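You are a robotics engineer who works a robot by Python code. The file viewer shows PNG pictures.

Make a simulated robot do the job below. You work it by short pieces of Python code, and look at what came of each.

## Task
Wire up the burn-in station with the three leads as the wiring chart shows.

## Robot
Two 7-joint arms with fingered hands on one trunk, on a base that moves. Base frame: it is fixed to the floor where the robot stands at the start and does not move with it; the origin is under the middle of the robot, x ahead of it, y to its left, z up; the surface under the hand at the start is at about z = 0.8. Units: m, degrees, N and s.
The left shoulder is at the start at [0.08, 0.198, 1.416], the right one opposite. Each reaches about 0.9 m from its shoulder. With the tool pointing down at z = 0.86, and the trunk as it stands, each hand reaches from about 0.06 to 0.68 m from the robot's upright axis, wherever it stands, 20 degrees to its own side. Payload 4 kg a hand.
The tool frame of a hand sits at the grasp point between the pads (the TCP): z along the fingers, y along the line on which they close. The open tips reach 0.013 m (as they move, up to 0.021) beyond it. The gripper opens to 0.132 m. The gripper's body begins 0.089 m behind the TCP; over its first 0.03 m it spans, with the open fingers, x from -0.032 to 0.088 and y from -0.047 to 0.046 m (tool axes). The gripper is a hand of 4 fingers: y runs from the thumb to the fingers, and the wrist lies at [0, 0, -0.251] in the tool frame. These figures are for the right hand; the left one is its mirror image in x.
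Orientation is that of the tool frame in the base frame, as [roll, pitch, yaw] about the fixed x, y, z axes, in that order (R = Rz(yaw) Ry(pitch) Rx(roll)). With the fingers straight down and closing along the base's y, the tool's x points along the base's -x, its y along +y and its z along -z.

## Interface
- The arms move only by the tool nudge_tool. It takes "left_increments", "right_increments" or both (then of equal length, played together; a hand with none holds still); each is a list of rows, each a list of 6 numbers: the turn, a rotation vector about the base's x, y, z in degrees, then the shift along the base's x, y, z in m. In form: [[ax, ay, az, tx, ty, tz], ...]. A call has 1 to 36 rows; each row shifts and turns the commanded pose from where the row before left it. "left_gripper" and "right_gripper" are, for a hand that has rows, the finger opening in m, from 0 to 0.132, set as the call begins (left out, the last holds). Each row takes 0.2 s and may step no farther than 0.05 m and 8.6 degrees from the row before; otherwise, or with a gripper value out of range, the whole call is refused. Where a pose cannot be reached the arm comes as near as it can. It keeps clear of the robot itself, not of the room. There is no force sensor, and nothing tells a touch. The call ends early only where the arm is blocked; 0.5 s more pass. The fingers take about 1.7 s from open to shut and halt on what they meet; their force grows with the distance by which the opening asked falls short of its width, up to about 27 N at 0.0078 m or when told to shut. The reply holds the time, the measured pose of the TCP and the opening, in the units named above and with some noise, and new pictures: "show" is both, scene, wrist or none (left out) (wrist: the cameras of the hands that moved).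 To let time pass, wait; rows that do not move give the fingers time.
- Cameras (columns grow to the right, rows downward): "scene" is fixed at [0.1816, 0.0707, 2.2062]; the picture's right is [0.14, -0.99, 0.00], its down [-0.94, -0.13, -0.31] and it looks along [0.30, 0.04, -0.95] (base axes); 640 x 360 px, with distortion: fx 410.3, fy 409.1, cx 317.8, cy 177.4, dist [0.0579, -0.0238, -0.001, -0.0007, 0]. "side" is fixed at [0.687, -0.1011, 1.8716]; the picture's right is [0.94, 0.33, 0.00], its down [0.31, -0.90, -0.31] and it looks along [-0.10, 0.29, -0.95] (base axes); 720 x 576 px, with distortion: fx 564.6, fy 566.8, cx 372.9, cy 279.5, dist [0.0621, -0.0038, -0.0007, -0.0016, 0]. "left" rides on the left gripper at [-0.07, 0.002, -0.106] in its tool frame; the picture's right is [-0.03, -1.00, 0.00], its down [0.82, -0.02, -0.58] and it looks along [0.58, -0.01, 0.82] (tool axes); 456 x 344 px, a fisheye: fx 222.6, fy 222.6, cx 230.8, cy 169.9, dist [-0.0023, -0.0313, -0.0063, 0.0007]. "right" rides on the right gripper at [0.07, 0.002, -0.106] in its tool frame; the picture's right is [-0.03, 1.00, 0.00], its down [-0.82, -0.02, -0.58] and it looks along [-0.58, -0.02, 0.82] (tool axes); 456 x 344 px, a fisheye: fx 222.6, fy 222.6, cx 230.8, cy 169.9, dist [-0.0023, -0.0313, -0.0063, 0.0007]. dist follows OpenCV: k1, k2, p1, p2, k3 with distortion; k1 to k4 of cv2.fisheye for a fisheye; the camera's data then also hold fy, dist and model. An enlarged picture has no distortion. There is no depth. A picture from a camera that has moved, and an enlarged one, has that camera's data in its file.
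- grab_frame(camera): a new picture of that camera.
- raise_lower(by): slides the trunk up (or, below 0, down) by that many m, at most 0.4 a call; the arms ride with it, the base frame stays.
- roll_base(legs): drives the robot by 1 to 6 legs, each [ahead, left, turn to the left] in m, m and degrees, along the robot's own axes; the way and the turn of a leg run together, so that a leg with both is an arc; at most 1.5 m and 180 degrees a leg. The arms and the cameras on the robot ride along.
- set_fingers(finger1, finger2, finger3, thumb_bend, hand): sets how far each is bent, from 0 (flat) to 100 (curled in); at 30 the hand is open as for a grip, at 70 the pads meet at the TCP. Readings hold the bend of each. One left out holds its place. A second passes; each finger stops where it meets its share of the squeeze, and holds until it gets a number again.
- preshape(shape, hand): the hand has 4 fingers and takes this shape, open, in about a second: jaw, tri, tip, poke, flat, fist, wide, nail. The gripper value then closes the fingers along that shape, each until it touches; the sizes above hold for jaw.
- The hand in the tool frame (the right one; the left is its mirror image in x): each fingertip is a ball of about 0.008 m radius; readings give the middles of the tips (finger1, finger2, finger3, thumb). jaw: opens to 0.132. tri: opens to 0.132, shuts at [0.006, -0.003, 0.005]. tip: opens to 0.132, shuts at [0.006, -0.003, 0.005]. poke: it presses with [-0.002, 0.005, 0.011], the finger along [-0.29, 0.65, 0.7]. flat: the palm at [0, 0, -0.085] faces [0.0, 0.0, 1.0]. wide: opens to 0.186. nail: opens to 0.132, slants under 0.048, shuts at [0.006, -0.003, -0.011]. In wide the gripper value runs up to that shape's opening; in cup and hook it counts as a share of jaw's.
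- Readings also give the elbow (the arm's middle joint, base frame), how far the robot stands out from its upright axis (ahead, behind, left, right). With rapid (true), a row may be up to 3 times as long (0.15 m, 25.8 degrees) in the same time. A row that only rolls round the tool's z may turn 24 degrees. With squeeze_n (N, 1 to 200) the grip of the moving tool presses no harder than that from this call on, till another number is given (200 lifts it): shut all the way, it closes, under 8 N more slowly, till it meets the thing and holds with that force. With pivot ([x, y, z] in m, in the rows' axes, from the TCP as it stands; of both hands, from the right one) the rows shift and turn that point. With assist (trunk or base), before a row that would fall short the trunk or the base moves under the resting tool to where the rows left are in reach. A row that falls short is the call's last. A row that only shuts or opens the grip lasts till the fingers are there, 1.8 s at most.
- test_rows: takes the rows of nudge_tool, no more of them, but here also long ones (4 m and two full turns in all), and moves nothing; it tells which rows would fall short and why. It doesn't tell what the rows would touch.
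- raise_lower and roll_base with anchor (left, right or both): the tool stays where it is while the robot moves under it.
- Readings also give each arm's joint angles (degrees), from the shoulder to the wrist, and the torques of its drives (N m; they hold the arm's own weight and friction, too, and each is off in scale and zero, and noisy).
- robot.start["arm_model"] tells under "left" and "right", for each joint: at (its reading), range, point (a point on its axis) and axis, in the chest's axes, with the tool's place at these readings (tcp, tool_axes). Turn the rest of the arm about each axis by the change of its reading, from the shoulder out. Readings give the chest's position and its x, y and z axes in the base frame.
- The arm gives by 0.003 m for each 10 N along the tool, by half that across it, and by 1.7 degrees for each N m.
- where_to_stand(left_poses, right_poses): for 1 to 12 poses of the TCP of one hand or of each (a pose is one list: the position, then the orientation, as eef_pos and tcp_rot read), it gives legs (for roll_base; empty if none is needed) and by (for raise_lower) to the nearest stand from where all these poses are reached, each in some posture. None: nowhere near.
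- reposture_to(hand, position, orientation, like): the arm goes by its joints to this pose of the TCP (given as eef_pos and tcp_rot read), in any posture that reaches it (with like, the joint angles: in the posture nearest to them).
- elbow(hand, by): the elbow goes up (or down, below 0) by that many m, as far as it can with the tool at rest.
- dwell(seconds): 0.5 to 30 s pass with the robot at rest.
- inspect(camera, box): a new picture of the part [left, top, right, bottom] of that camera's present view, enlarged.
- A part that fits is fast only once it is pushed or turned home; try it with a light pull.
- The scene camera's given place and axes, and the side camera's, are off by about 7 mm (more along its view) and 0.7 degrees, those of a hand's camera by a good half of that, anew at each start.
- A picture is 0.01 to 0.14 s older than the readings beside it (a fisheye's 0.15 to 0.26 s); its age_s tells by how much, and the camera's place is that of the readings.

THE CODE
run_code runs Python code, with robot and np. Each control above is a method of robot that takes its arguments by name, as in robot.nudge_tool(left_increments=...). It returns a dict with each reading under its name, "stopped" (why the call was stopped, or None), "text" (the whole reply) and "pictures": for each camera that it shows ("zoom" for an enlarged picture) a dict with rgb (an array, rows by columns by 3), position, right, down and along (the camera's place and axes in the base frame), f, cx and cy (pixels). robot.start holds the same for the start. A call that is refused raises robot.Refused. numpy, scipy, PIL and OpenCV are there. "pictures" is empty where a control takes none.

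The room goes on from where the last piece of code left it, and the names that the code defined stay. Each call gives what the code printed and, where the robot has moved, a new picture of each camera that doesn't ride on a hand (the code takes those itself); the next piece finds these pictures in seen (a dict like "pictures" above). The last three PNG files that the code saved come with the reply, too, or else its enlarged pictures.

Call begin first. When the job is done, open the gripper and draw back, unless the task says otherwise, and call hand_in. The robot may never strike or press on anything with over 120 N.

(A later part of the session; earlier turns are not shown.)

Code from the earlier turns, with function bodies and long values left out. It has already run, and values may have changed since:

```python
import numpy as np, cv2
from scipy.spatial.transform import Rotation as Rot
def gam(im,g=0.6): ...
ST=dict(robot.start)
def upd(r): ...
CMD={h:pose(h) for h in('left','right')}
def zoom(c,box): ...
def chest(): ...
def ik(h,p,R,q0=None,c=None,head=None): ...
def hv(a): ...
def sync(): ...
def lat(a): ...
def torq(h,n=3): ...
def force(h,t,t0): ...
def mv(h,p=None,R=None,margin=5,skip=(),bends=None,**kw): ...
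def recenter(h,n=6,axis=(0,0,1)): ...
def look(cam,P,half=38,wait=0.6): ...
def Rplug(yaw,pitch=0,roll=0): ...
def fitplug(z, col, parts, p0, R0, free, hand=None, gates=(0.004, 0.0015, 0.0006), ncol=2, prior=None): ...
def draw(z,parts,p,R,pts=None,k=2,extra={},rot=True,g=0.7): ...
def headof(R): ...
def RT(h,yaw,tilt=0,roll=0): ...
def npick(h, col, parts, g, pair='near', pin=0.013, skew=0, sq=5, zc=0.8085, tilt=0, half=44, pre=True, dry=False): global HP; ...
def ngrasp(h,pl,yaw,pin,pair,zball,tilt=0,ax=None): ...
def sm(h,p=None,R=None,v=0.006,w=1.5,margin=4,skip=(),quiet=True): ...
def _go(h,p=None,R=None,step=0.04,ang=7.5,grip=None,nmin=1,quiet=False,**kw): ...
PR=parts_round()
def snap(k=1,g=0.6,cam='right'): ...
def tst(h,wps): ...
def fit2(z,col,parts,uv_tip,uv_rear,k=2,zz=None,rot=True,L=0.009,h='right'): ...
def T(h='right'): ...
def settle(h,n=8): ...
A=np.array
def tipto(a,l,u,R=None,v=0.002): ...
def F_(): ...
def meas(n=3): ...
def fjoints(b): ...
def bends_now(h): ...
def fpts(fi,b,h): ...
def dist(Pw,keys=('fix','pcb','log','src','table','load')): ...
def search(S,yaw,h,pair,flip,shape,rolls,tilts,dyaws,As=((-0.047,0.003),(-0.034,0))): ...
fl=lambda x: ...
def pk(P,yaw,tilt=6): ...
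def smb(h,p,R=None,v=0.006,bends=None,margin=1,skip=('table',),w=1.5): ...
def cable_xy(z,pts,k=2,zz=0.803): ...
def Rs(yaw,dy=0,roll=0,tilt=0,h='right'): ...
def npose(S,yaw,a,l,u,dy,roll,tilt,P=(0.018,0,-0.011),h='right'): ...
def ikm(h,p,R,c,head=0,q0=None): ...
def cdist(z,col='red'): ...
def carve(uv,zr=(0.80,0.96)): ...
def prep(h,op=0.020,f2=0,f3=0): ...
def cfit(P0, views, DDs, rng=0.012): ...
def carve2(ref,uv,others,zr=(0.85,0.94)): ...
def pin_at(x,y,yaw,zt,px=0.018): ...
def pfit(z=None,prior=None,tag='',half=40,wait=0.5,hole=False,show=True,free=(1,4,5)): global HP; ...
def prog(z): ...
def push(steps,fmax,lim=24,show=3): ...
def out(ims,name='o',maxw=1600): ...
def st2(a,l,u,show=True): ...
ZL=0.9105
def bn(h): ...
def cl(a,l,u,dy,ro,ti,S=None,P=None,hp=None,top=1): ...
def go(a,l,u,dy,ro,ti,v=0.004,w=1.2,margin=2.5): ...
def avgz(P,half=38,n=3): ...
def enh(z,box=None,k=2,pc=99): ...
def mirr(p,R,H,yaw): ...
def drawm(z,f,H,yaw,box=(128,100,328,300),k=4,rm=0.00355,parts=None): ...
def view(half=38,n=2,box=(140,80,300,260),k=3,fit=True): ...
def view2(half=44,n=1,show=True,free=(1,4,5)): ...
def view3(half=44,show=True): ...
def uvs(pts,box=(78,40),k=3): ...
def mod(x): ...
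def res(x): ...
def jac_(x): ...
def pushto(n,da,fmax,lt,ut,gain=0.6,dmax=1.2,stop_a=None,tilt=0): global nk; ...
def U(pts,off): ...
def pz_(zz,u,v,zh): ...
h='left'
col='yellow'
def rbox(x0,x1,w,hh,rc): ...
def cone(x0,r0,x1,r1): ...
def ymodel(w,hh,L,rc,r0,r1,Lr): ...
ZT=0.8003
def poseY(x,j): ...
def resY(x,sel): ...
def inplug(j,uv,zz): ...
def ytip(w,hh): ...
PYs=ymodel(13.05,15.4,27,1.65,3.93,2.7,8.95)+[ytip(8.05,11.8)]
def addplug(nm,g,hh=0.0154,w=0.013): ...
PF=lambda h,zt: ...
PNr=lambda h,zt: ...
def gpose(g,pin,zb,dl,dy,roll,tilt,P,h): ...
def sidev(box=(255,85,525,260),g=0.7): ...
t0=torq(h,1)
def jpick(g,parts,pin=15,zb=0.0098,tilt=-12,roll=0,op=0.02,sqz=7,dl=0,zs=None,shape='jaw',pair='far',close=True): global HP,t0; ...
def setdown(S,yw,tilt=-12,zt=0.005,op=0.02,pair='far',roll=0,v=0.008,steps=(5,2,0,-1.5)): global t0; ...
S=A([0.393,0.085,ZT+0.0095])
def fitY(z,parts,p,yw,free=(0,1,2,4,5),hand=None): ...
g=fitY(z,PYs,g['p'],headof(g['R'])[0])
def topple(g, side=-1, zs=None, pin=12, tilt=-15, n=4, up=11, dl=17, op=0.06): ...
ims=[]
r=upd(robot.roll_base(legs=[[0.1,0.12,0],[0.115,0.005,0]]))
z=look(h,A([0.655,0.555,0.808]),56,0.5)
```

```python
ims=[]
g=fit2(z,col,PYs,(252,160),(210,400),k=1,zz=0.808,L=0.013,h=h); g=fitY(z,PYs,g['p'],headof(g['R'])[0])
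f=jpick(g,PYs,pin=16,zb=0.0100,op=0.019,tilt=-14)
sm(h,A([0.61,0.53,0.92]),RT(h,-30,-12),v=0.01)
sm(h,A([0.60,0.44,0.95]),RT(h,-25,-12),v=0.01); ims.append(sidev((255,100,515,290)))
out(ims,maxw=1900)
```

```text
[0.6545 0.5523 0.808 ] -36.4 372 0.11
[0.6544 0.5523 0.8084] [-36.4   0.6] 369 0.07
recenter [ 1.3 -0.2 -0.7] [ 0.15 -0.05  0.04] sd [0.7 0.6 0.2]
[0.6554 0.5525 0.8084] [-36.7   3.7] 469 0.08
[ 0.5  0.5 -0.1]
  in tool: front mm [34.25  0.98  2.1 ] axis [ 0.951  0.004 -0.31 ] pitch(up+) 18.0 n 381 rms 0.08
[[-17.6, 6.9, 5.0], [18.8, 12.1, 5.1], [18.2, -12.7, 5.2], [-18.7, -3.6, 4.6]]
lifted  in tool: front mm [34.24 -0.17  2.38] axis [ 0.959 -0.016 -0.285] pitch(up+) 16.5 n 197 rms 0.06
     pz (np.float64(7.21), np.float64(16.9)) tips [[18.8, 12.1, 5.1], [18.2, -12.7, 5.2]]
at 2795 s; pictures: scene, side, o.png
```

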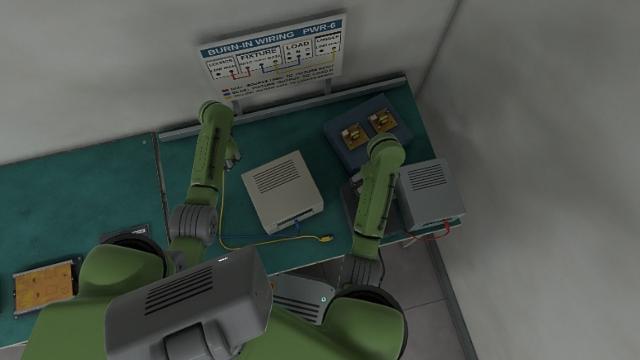

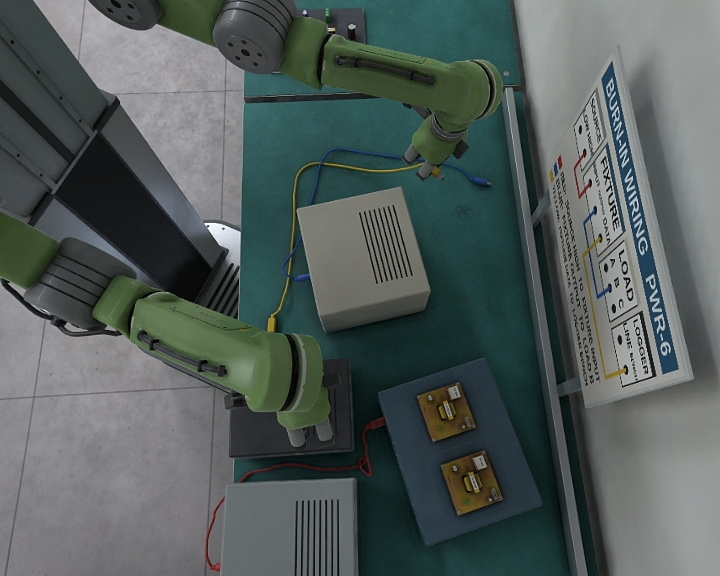

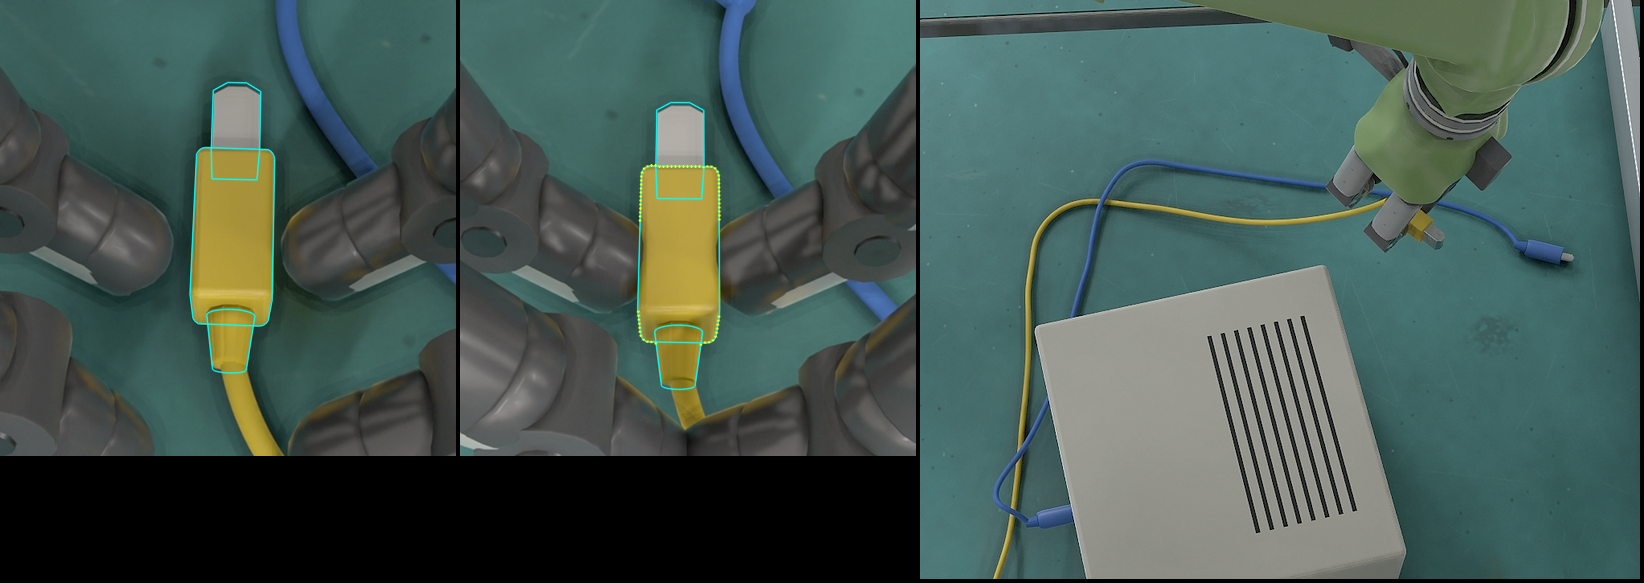

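```python
ims=[]
S=A([0.675,0.435,ZT+0.0098]); setdown(S,-12,tilt=-14)
sm(h,CMD[h][0]+[0,0,0.03],v=0.005,margin=-5)
z=look(h,S,56,0.5); ims.append(gam(z['rgb'],0.7)[::-1,::-1])
upd(robot.preshape(shape='nail',hand=h)); upd(robot.nudge_tool(left_increments=[[0]*6],left_gripper=0.022,squeeze_n=200)); settle(h)
pB=A([0.725,0.515,ZT+0.0065]); p,R=ngrasp(h,pB.copy(),3,0.0325,'near',ZT+0.0082); print(tst(h,[(p+[0,0,0.04],R),(p,R)]))
mv(h,p+[0,0,0.04],R,quiet=True); recenter(h,2)
z=look(h,pB-hv(3)*0.015,50,0.5); ims.append(gam(z['rgb'],0.7)[::-1,::-1]); ims.append(snap(1,cam=h)); ims.append(sidev((255,100,515,290))); out(ims,maxw=1400)
```

```text
recenter [ 0.1 -1.5  0.8] [-0.27 -0.1   0.06] sd [0.6 0.8 0.3]
5 [-0.   0.1  0.3]
2 [-0.4  0.1  0.6]
0 [-0.4  0.2  0.7]
-1.5 [ 0.6  0.  -3. ]
[[-18.2, 17.8, 4.8], [17.5, 18.1, 4.2], [18.0, -18.1, 4.2], [-17.6, -18.5, 4.9]]
every row is in reach
recenter [-0.7  0.7 -0.5] [ 0.19  0.16 -0.  ] sd [0.2 0.  0.3]
at 2823 s; pictures: scene, side, o.png
```

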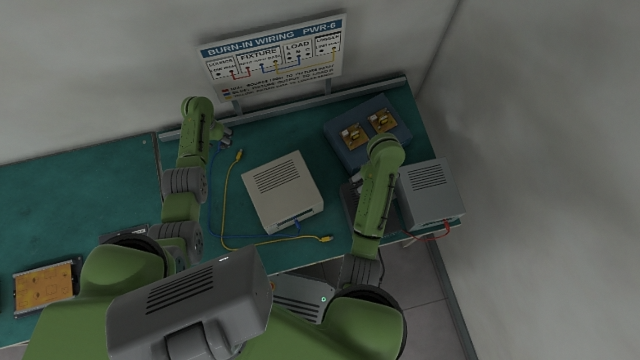

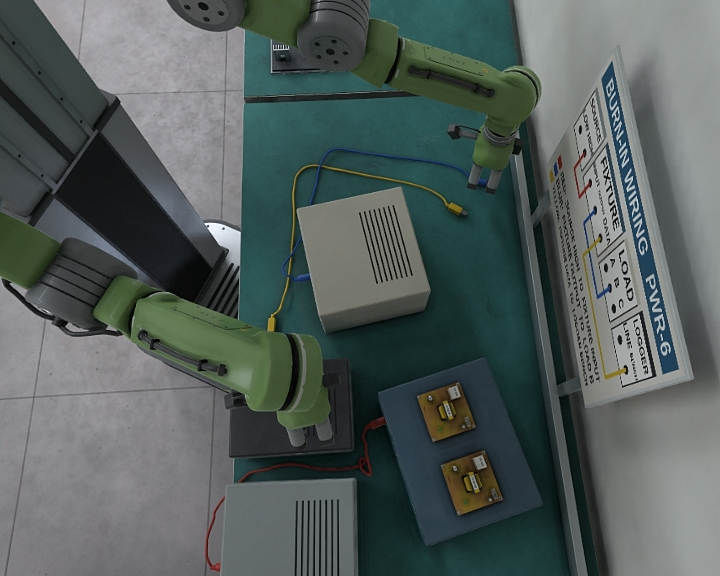

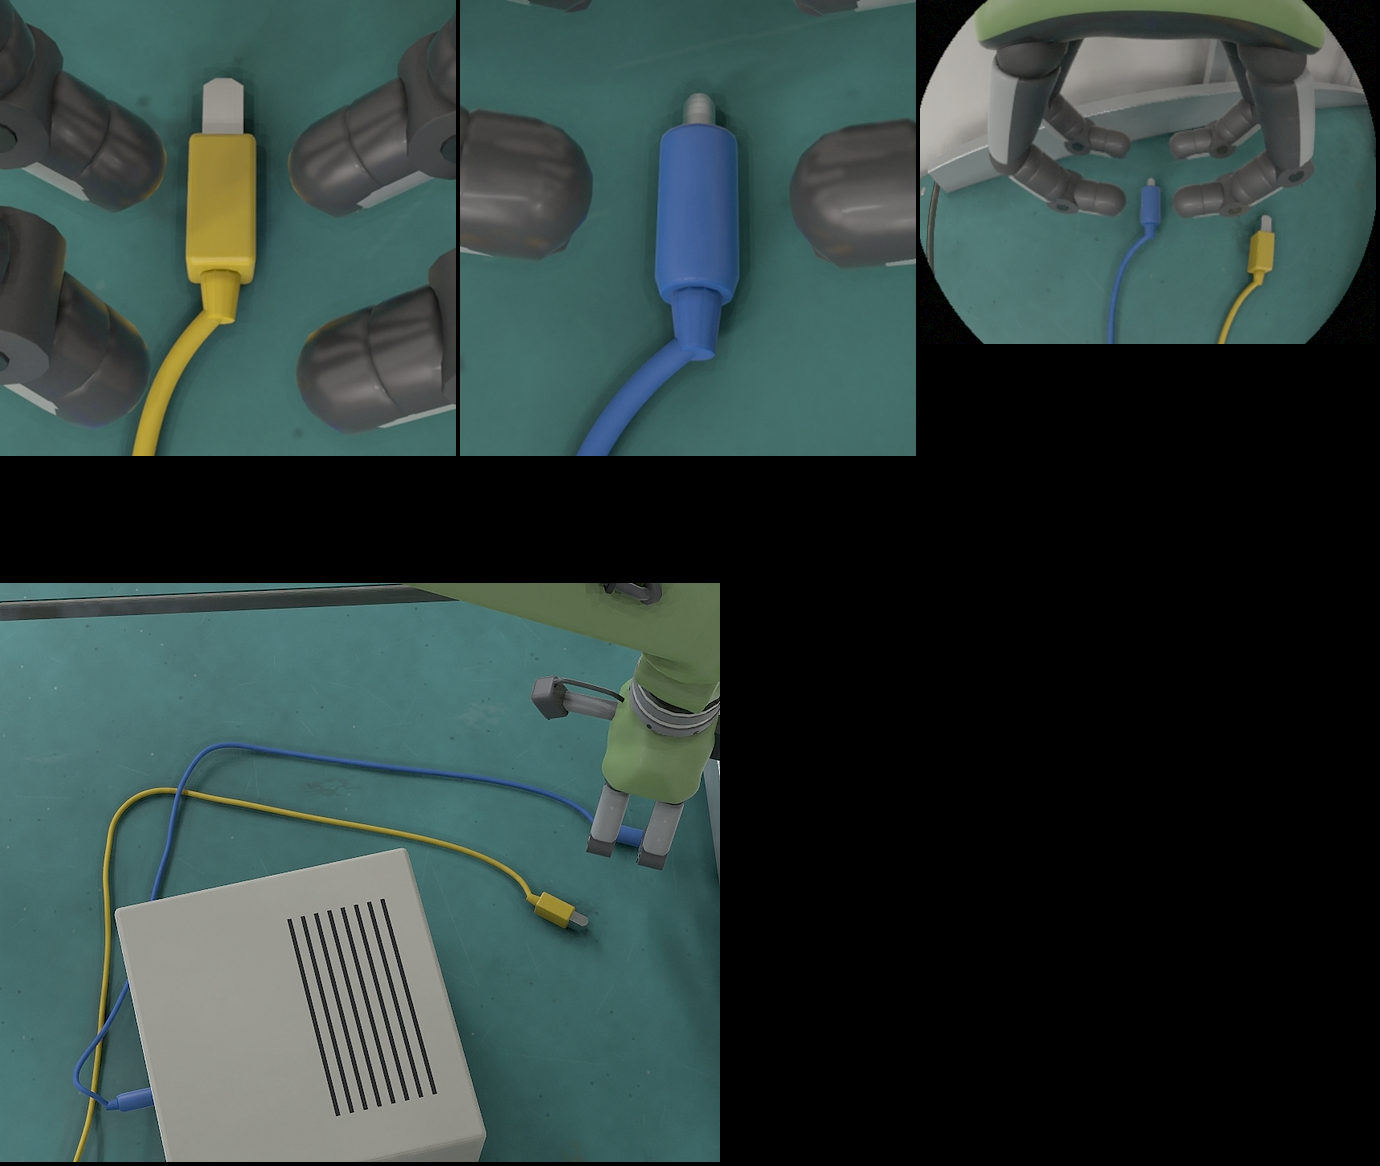

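```python
ims=[]
col='blue'
g=fit2(z,col,PR,(239,100),(236,345),k=1,zz=ZT+0.0065,h=h)
zf,fa=npick(h,col,PR,g,'near',0.0322,zc=ZT+0.0082,dry=True)
ims.append(draw(zf,PR,fa['p'],fa['R'],fa['pts'],k=1))
upd(robot.nudge_tool(left_increments=[[0]*6],left_gripper=0.0,squeeze_n=6)); print(settle(h))
sm(h,CMD[h][0]+[0,0,0.012],v=0.003,margin=-5); print(settle(h))
z=look(h,CMD[h][0]+[0,0,0.01],50,0.5); ims.append(gam(z['rgb'],0.7)[::-1,::-1]); ims.append(snap(1,cam=h)); out(ims)
```

```text
[0.724  0.5133 0.8068] 3.1 403 0.14
  in tool: front mm [15.33  0.7  10.7 ] axis [ 1.    -0.001  0.   ] pitch(up+) -0.0 n 503 rms 0.14
  in tool: front mm [13.54  0.29 -3.3 ] axis [ 1. -0.  0.] pitch(up+) -0.0 n 548 rms 0.17
1.5 [-1.1 -0.5  2.5] meas z 0.7991 plug in tool [14.25 -0.52 -6.93] tips z [-0.0112 -0.0111 -0.0104 -0.011 ]
0.3 [-0.4 -0.2  0.7] meas z 0.7991 plug in tool [13.86 -1.16 -7.78] tips z [-0.0112 -0.0111 -0.0104 -0.011 ]
-0.9 [-0.6 -0.2  1.2] meas z 0.7978 plug in tool [14.13 -0.66 -8.96] tips z [-0.0112 -0.0111 -0.0104 -0.011 ]
-2.1 [-1.4  0.5  0.1] meas z 0.7966 plug in tool [13.81 -0.99 -9.85] tips z [-0.0112 -0.0111 -0.0104 -0.011 ]
-3.3 [-0.1  0.5 -3.2] meas z 0.7965 plug in tool [13.33 -0.99 -9.72] tips z [-0.0112 -0.0111 -0.0104 -0.011 ]
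[[-18.1, 10.3, -11.7], [18.1, 8.2, -11.7], [18.3, -8.8, -11.9], [-17.7, -12.1, -13.8]]
[[-18.1, 10.4, -11.4], [17.7, 8.0, -11.9], [18.2, -9.5, -11.8], [-17.6, -11.7, -10.7]]
at 2839 s; pictures: scene, side, o.png
```

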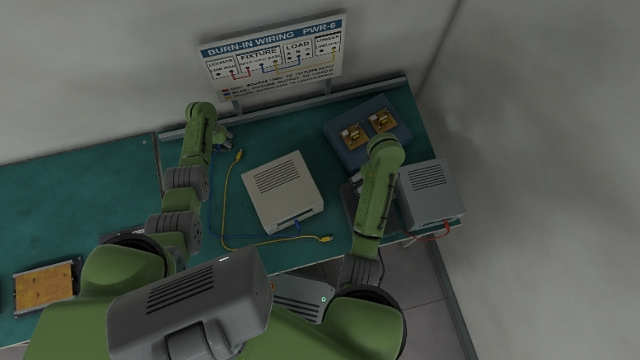

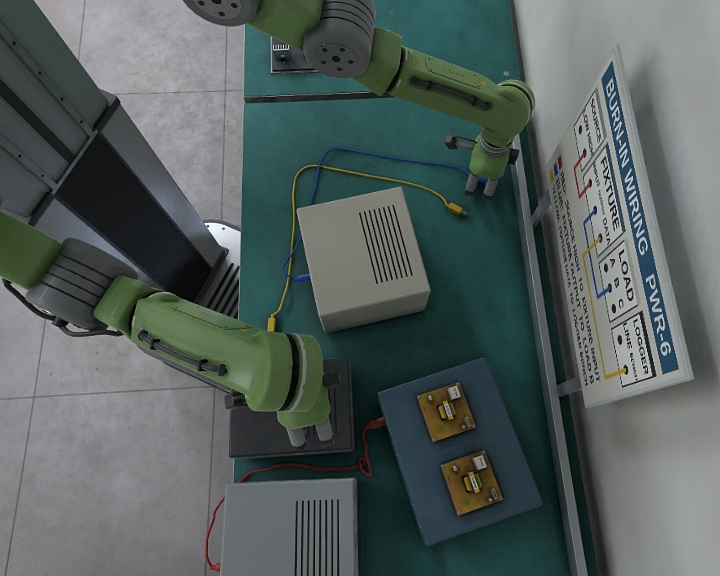

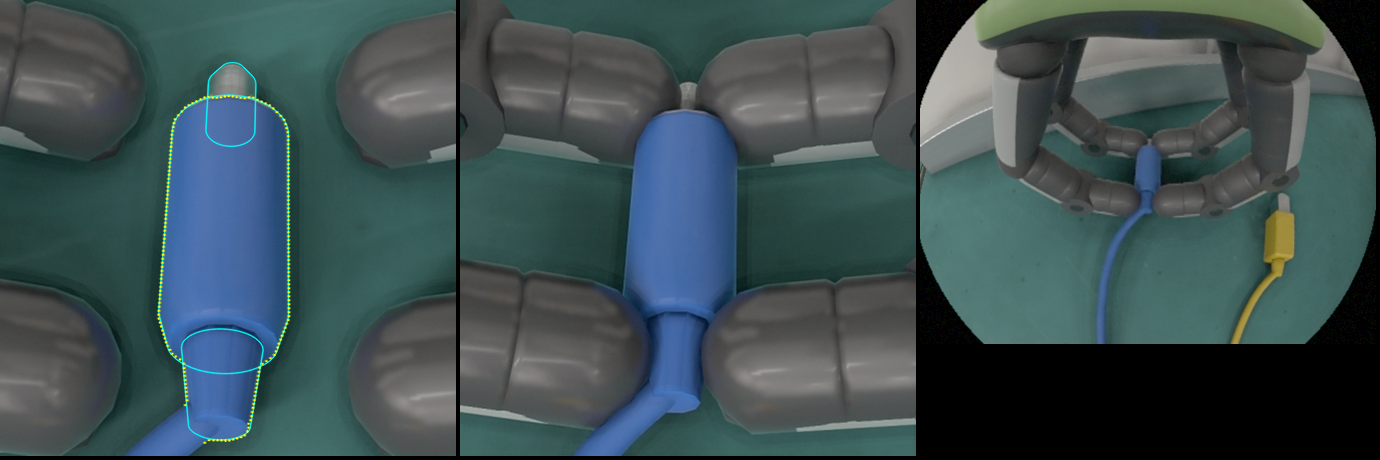

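```python
ims=[]
sm(h,A([0.665,0.51,0.93]),RT(h,10),v=0.01)
r=upd(robot.raise_lower(by=min(0.06,ST['trunk travel left (down, up)'][1]-0.005))); sync(); print(chest()[0],ST['left_eef_pos'],T(h))
print(tst(h,[(A([0.61,0.48,1.11]),RT(h,20))]))
sm(h,A([0.61,0.48,1.11]),RT(h,20),v=0.012); print(ST['left_joint angles'],ST['left_elbow'])
ims.append(sidev((235,70,515,320)))
r=upd(robot.roll_base(legs=[[-0.15,-0.08,0]])); print(r['stopped'],ST['robot x, y, heading'],ST['left_eef_pos'],T(h)); sync(); ims.append(sidev((205,100,485,350)))
out(ims,maxw=1900)
```

```text
[0.1009 0.2078 1.4243] [0.6664, 0.5111, 0.9306] [[-18.5, 8.1, -10.9], [17.7, 8.0, -11.9], [18.2, -8.8, -12.4], [-18.3, -10.8, -10.8]]
every row is in reach
[16.9, -15.3, 93.9, 37.3, 66.6, -155.6, -15.0] [0.3215, 0.4211, 1.2637]
None [-0.0598, 0.1406, -5.0] [0.4481, 0.4151, 1.113] [[-18.5, 8.1, -10.9], [17.7, 8.0, -11.9], [18.2, -8.8, -12.4], [-18.3, -10.8, -10.8]]
at 2853 s; pictures: scene, side, o.png
```

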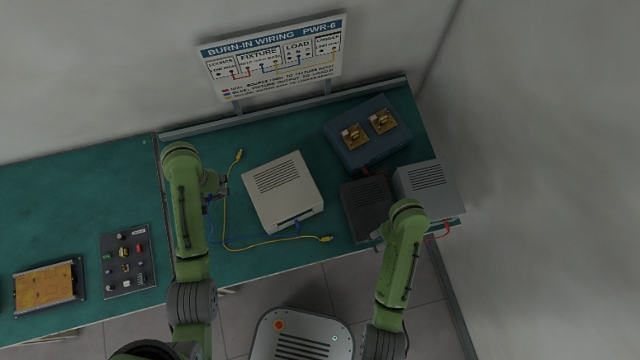

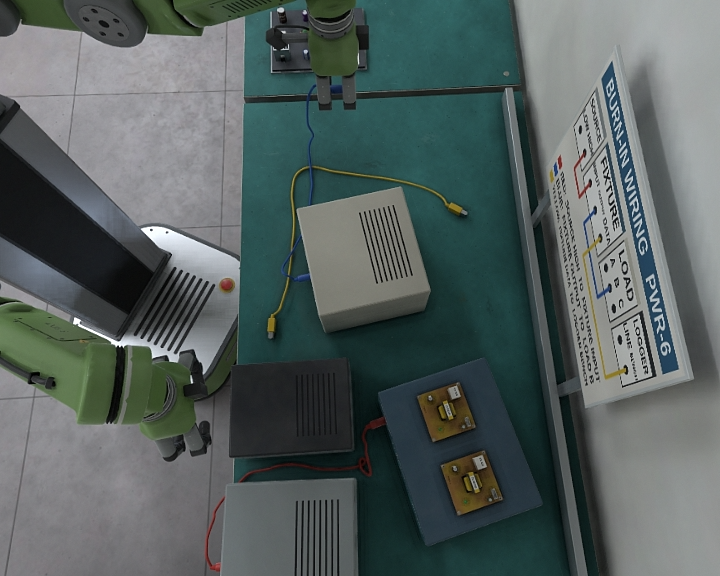

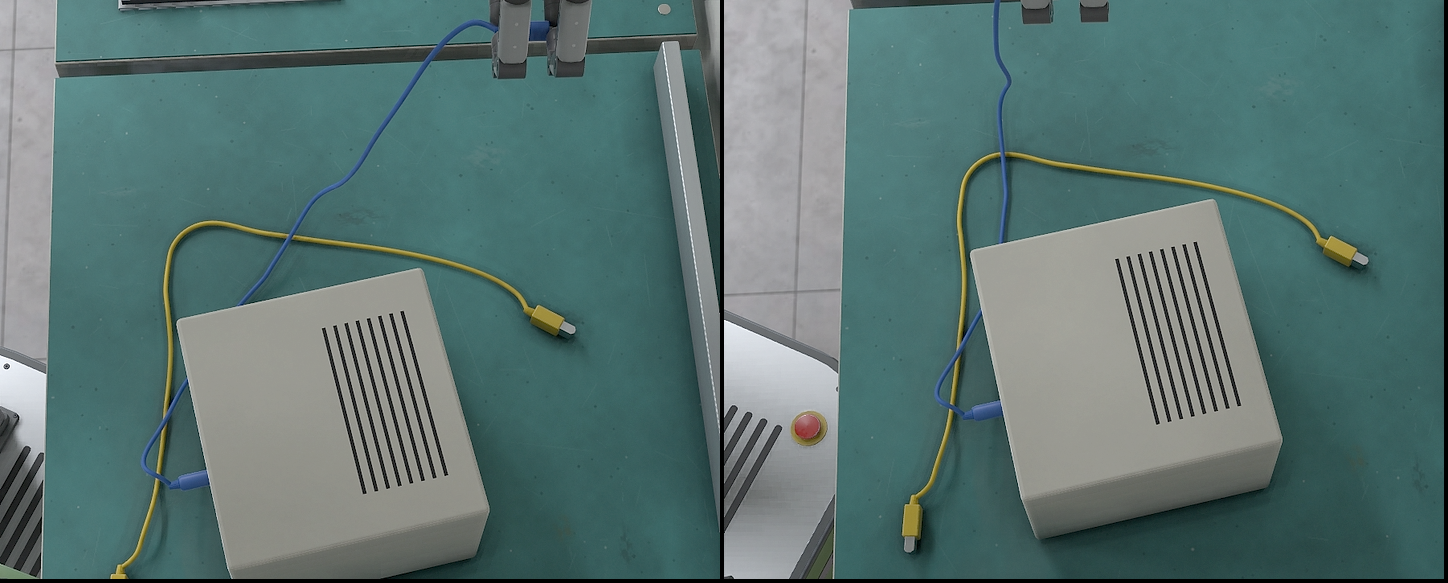

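```python
ims=[]
r=upd(robot.roll_base(legs=[[-0.05,-0.06,0],[0.0,-0.09,0]])); print(r['stopped'],ST['robot x, y, heading'],ST['left_eef_pos'],ST['right_eef_pos']); sync(); ims.append(sidev((205,130,485,380)))
print(tst(h,[(A([0.44,0.08,1.11]),RT(h,25))]))
sm(h,A([0.44,0.08,1.11]),RT(h,25),v=0.012); ims.append(sidev((205,160,485,410))); print(T(h),ST['left_joint angles'],ST['left_elbow'])
out(ims,maxw=1900)
```

```text
None [-0.1236, -0.0096, -5.6] [0.3845, 0.2622, 1.1127] [0.341, -0.2559, 1.0294]
every row is in reach
[[-18.5, 8.1, -10.9], [17.7, 8.0, -11.9], [18.2, -8.8, -12.4], [-18.3, -10.8, -10.8]] [-7.3, 3.1, 85.2, 23.9, 59.3, -146.8, 6.5] [0.1503, 0.1466, 1.2849]
at 2861 s; pictures: scene, side, o.png
```

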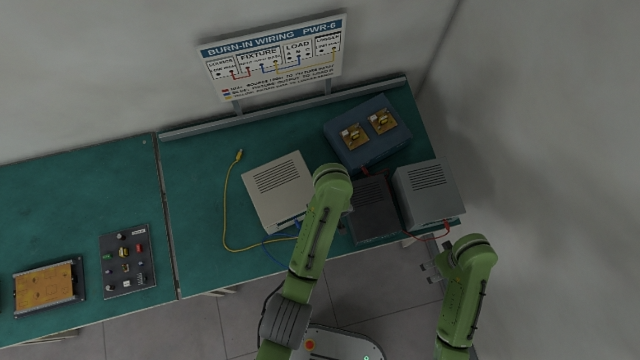

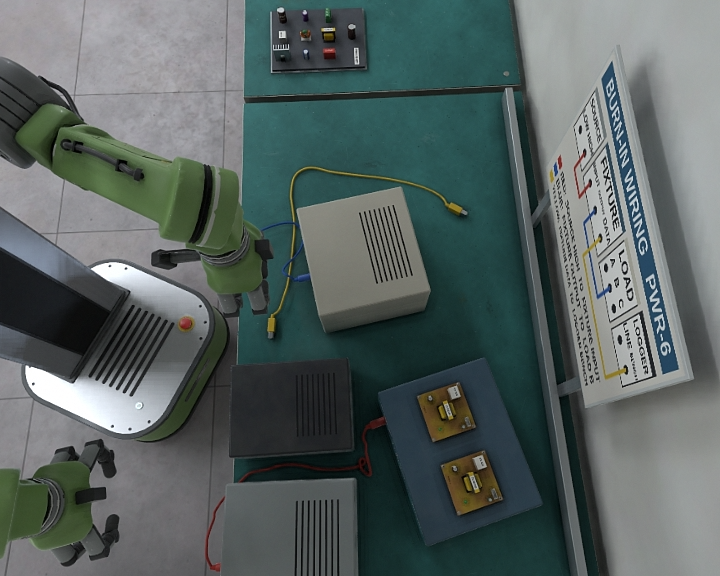

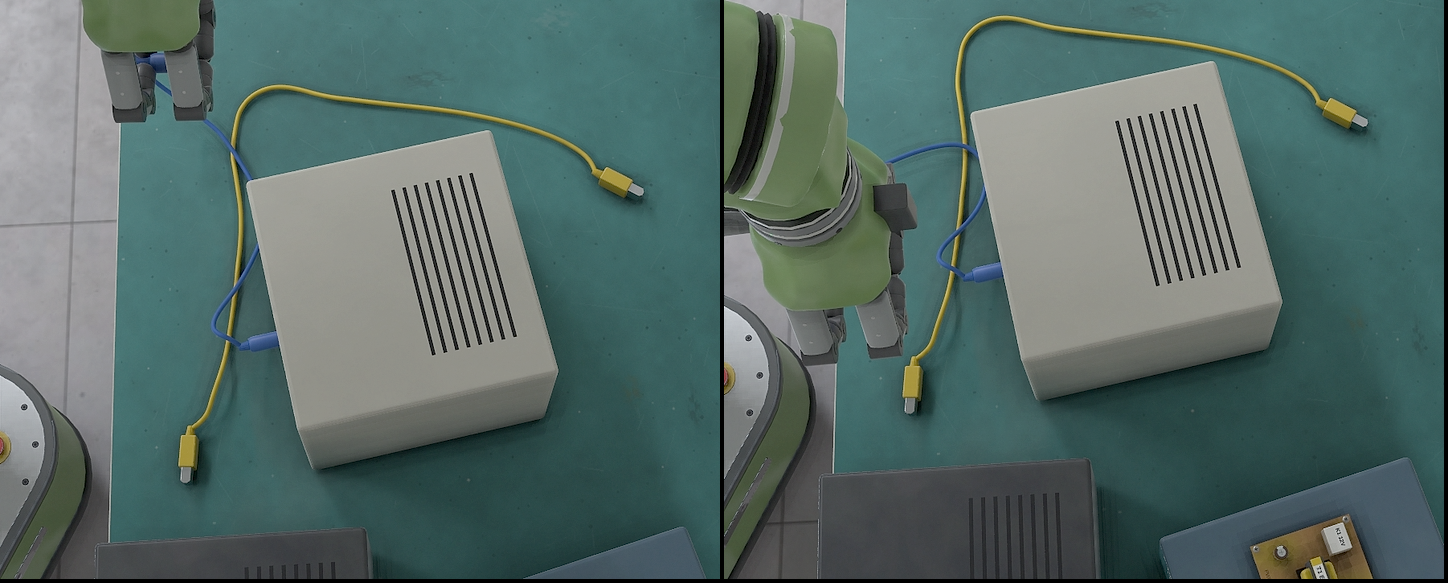

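```python
ims=[]
sm(h,A([0.43,-0.01,1.11]),RT(h,25),v=0.012)
r=upd(robot.roll_base(legs=[[0.18,0.02,0]])); print(r['stopped'],ST['robot x, y, heading'],ST['left_eef_pos'],ST['right_eef_pos']); sync(); ims.append(sidev((215,190,495,440))); print(T(h))
ims.append(snap(1,cam=h)); ims.append(gam(zoom('scene',[250,140,450,260])['rgb'],0.7))
out(ims,maxw=1900)
```

```text
None [0.0554, -0.0029, -5.0] [0.6112, -0.0074, 1.1108] [0.5237, -0.2481, 1.0287]
[[-18.5, 8.1, -10.9], [17.7, 8.0, -11.9], [18.2, -8.8, -12.4], [-18.3, -10.8, -10.8]]
at 2867 s; pictures: scene, side, o.png
```

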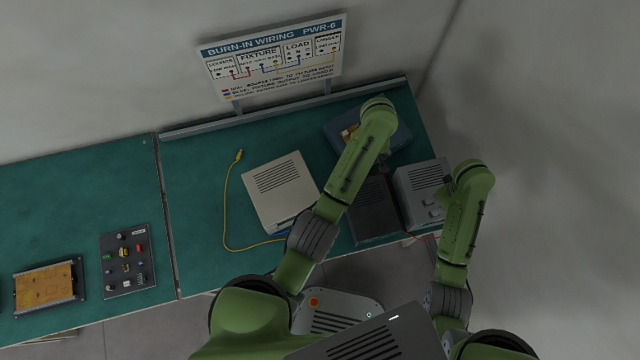

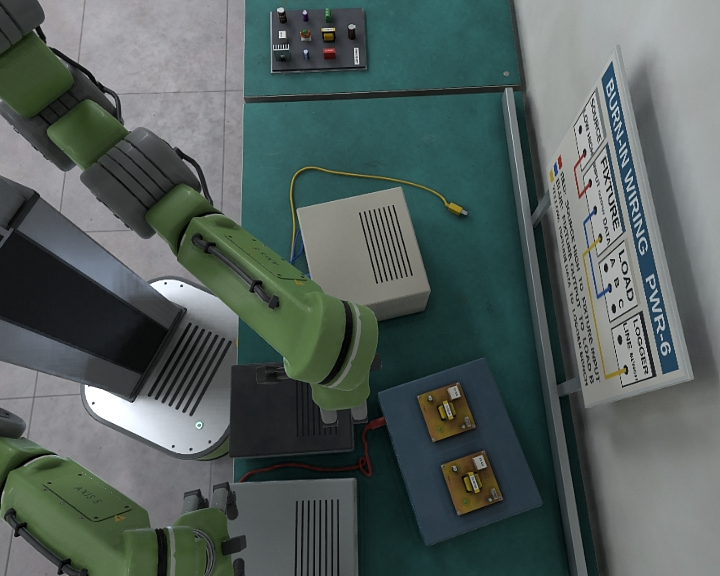

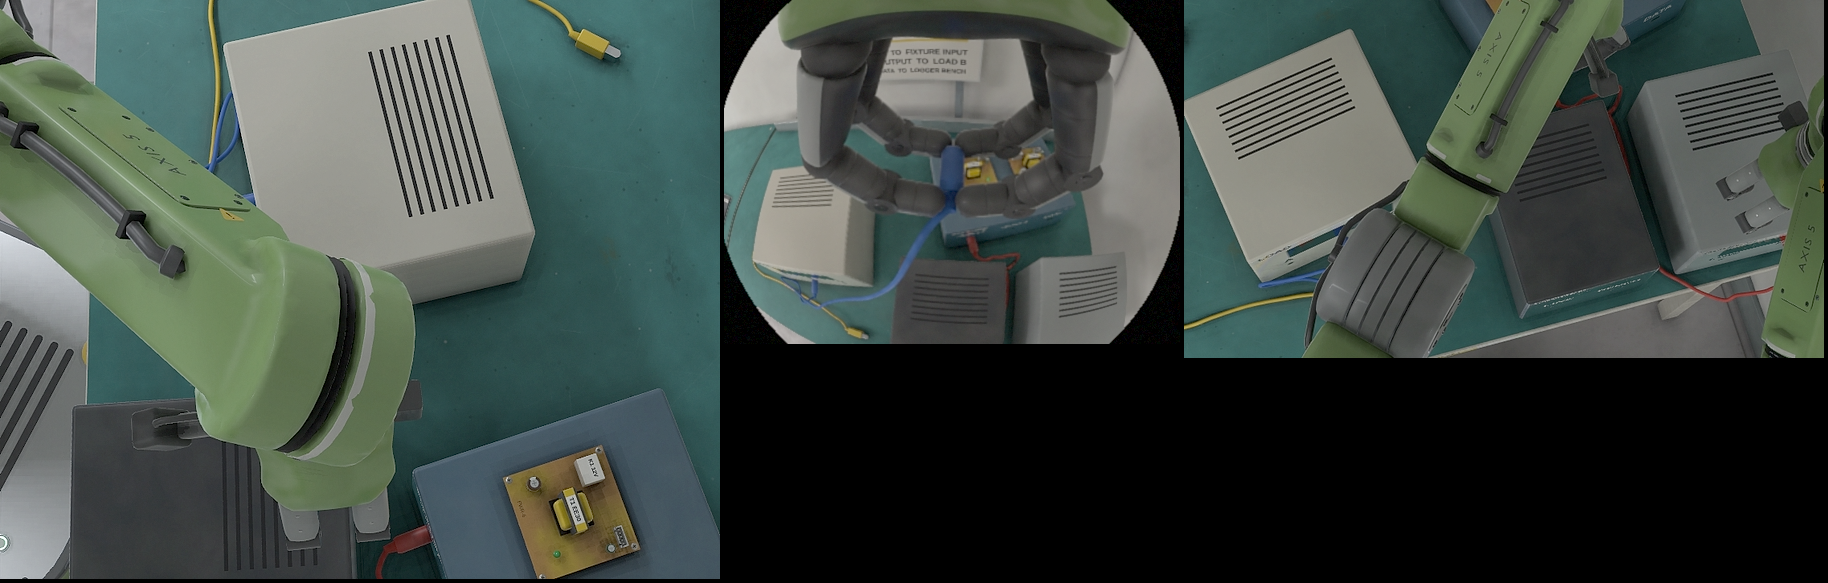

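```python
ims=[]
S=A([0.535,-0.04,ZL+0.0085])   # neck
p,R=npose(S,-15,0,0,0,0,0,0,PNr(h,-0.011),h); print(tst(h,[(p+[0.0,0,0.08],R),(p,R)]))
sm(h,p+[-0.01,0.01,0.07],R,v=0.01); print(T(h),ST['left_joint angles'],ST['left_elbow'])
sm(h,p+[0,0,0.014],R,v=0.006); upd(robot.dwell(seconds=0.5))
ims.append(snap(2,cam=h)); out(ims,maxw=1900)
```

```text
every row is in reach
[[-18.5, 8.1, -10.9], [17.7, 8.0, -11.9], [18.2, -8.8, -12.4], [-18.1, -11.1, -12.0]] [-24.3, -8.0, 67.1, 44.2, 46.9, -129.9, -28.2] [0.2739, 0.1206, 1.194]
at 2878 s; pictures: scene, side, o.png
```

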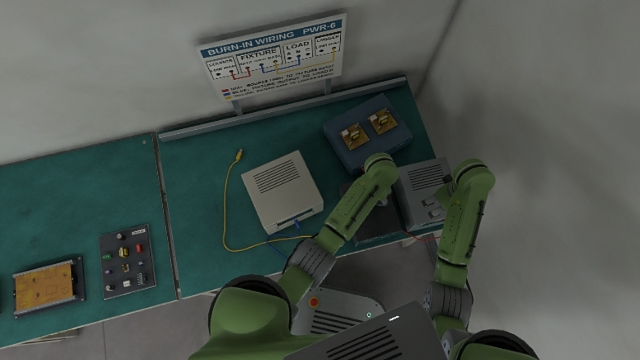

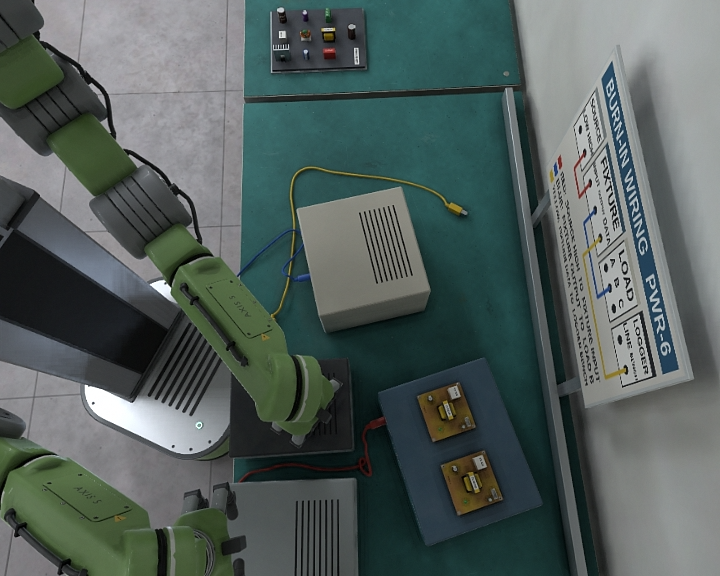

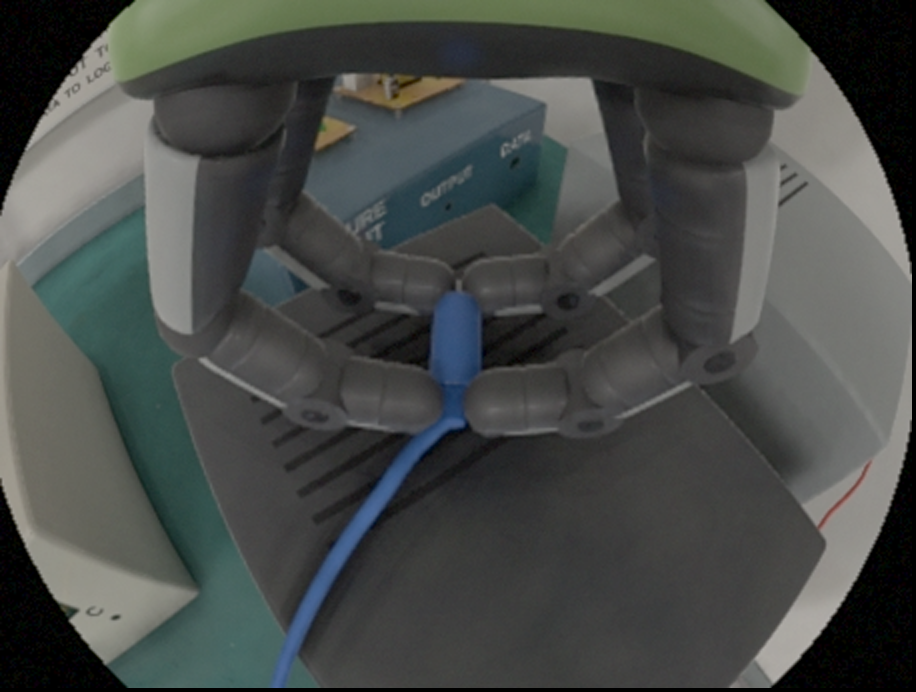

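```python
ims=[]
S=A([0.545,-0.045,ZL+0.0085])
p,R=npose(S,-38,0,0,0,0,0,0,PNr(h,-0.011),h); print(tst(h,[(p+[0,0,0.012],R),(p,R)]))
setdown(S,-38,tilt=0,zt=-0.011,op=0,pair='near',v=0.005,steps=(5,2,0,-1.5,-3))
_go(h,CMD[h][0]+[0,0,0.0012],quiet=True)
upd(robot.nudge_tool(left_increments=[[0]*6],left_gripper=0.019)); print(settle(h))
z=look(h,S+hv(-38)*0.015,50,0.5); ims.append(gam(z['rgb'],0.7)[::-1,::-1])
sm(h,CMD[h][0]+[0,0,0.035],v=0.005,margin=-5)
z=look(h,S+hv(-38)*0.015,50,1); ims.append(gam(z['rgb'],0.7)[::-1,::-1]); ims.append(snap(1,cam=h)); out(ims,maxw=1900)
```

```text
every row is in reach
recenter [0.3 1.9 0.3] [ 0.13 -0.16  0.3 ] sd [0.6 0.7 0.5]
5 [-1.1  0.5  0.6]
2 [ 0.   0.1 -0.2]
0 [-0.1  0.2 -0.8]
-1.5 [-0.5  1.  -1.1]
-3 [-1.3  1.2 -3.8]
[[-17.6, 17.2, -11.4], [18.2, 17.3, -11.3], [18.6, -17.5, -10.8], [-17.6, -18.5, -10.1]]
at 2901 s; pictures: scene, side, o.png
```

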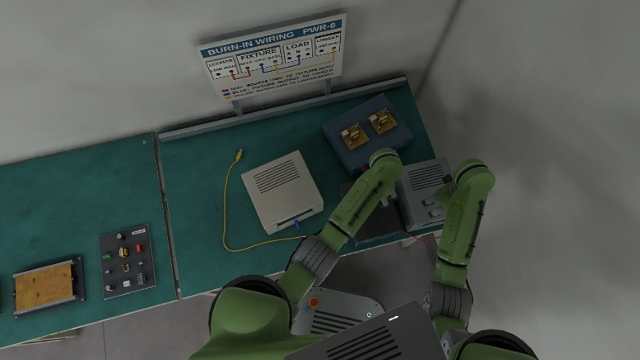

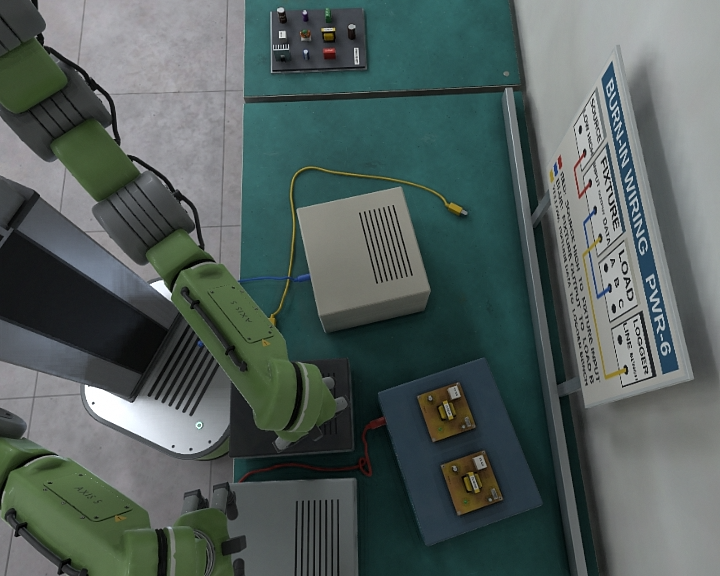

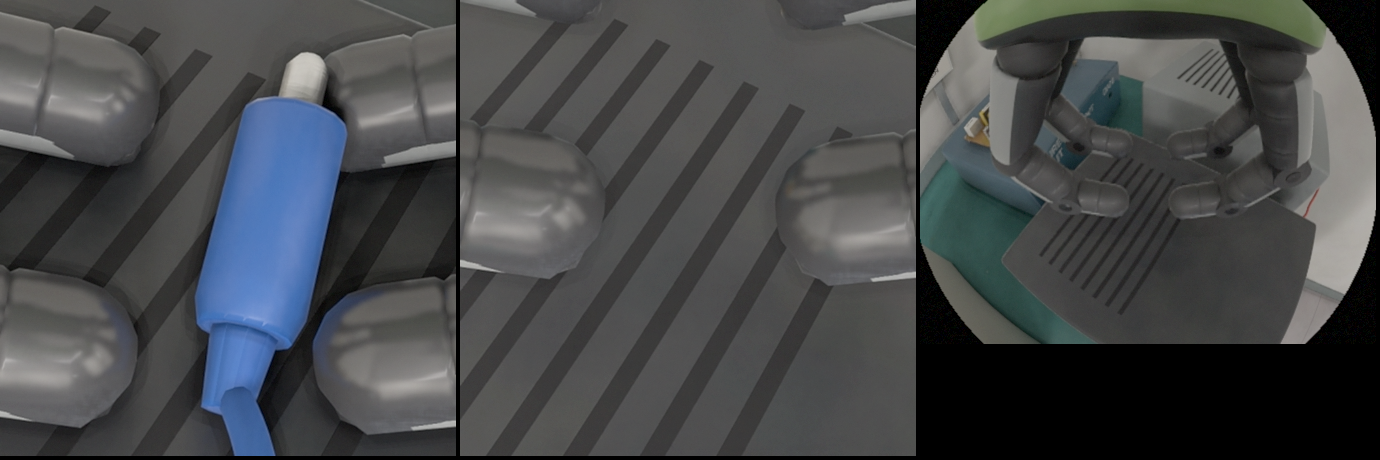

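```python
ims=[]
mv(h,A([0.56,0.15,1.02]),RT(h,-10),quiet=True); mv(h,A([0.52,0.42,1.02]),RT(h,0),quiet=True)
upd(robot.dwell(seconds=1.5))
ims.append(sidev((130,220,330,380))); ims.append(gam(zoom('scene',[230,200,390,330])['rgb'],0.7)); out(ims,maxw=1900)
```

```text
at 2910 s; pictures: scene, side, o.png
```

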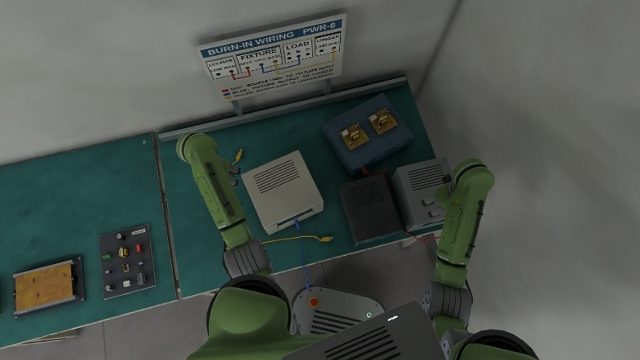

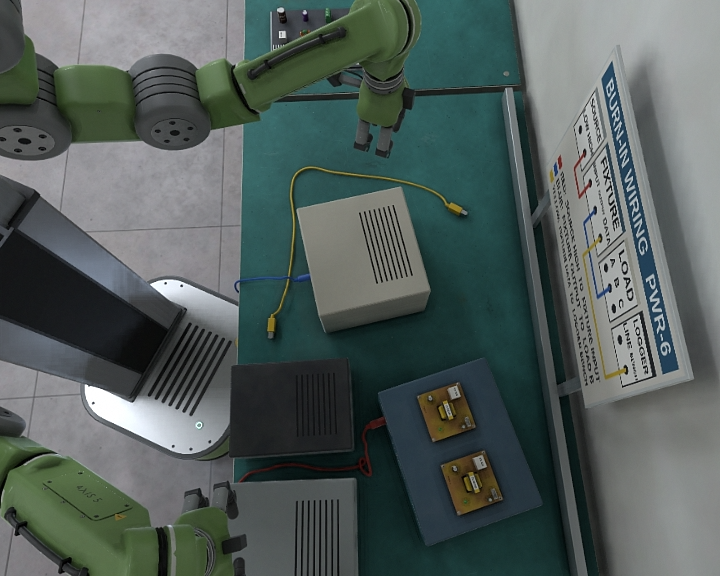

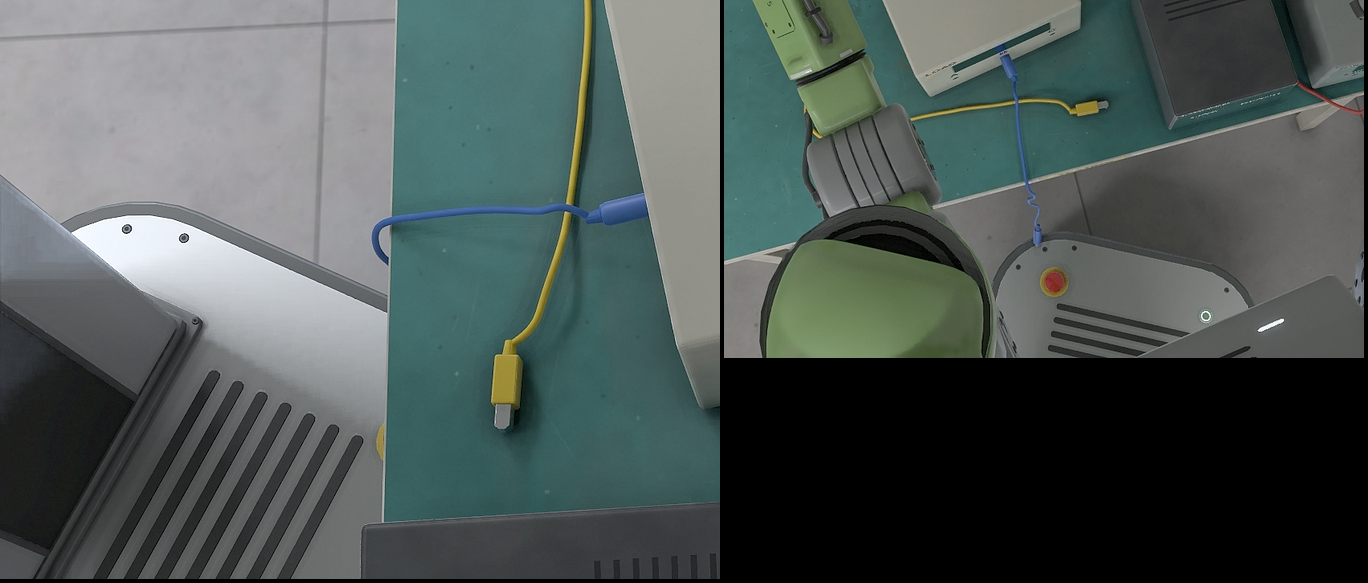

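```python
ims=[]
r=upd(robot.roll_base(legs=[[-0.19,0.0,5]])); print(r['stopped'],ST['robot x, y, heading']); sync()
mv('left',A([0.12,0.50,1.0]),RT('left',30),quiet=True); mv('left',A([-0.06,0.52,1.0]),RT('left',60))
r=upd(robot.roll_base(legs=[[0.0,0.10,0]])); print(r['stopped'],ST['robot x, y, heading'],ST['left_eef_pos'],ST['right_eef_pos']); sync()
upd(robot.dwell(seconds=3))
zs=zoom('scene',[270,215,350,315]); ims.append(gam(zs['rgb'],0.6)); out(ims)
h='right'
for zz in (0.33,):
  for c in [(-0.13,0.11,0.95),(-0.13,0.11,0.85),(-0.13,0.11,0.78)]:
    for yw in (-90,-110,-130):
        R=RT(h,yw,-85); print(c,yw,np.round(R[:,2],2),ik(h,A([0.315,0.13,zz+0.03]),R,c=c,head=0,q0=[0,0,30,50,130,100,100]))
```

```text
None [-0.1295, 0.0081, -0.2]
left at [-0.0578  0.5179  0.9959] err mm [ 2.2 -2.1 -4.1] q [91.4, -45.3, 82.8, 70.1, 52.0, -137.4, -69.2] t 2916.4 
None [-0.1305, 0.1073, -0.0] [-0.0574, 0.6231, 0.9937] [0.3536, -0.0915, 1.0304]
(-0.13, 0.11, 0.95) -90 [-0.    1.   -0.09] (array([ 21.,  28., -12.,  44., 161., 161.,  67.]), np.float64(169.1), np.float64(23.3))
(-0.13, 0.11, 0.95) -110 [ 0.34  0.94 -0.09] (array([104., -33., -13.,  73., 159., 139.,  49.]), np.float64(176.1), np.float64(24.3))
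(-0.13, 0.11, 0.95) -130 [ 0.64  0.76 -0.09] (array([104., -36., -12.,  79., 161., 146.,  49.]), np.float64(157.6), np.float64(10.7))
(-0.13, 0.11, 0.85) -90 [-0.    1.   -0.09] (array([ 18.,  26.,  19.,  11., 161., 161.,  65.]), np.float64(142.7), np.float64(26.8))
(-0.13, 0.11, 0.85) -110 [ 0.34  0.94 -0.09] (array([ 15.,  11., -12., 107., 161., 161., 117.]), np.float64(134.7), np.float64(43.2))
(-0.13, 0.11, 0.85) -130 [ 0.64  0.76 -0.09] (array([ -0.,   7., -12., 137., 161., 143., 169.]), np.float64(152.8), np.float64(49.5))
(-0.13, 0.11, 0.78) -90 [-0.    1.   -0.09] (array([ 15.,   4.,  60.,   5., 161., 161.,  77.]), np.float64(129.9), np.float64(29.7))
(-0.13, 0.11, 0.78) -110 [ 0.34  0.94 -0.09] (array([  5.,  13., -12., 128., 161., 161., 145.]), np.float64(103.7), np.float64(42.7))
(-0.13, 0.11, 0.78) -130 [ 0.64  0.76 -0.09] (array([  2.,   9., -12., 144., 161., 150., 169.]), np.float64(137.5), np.float64(44.5))
at 2922 s; pictures: scene, side, o.png
```

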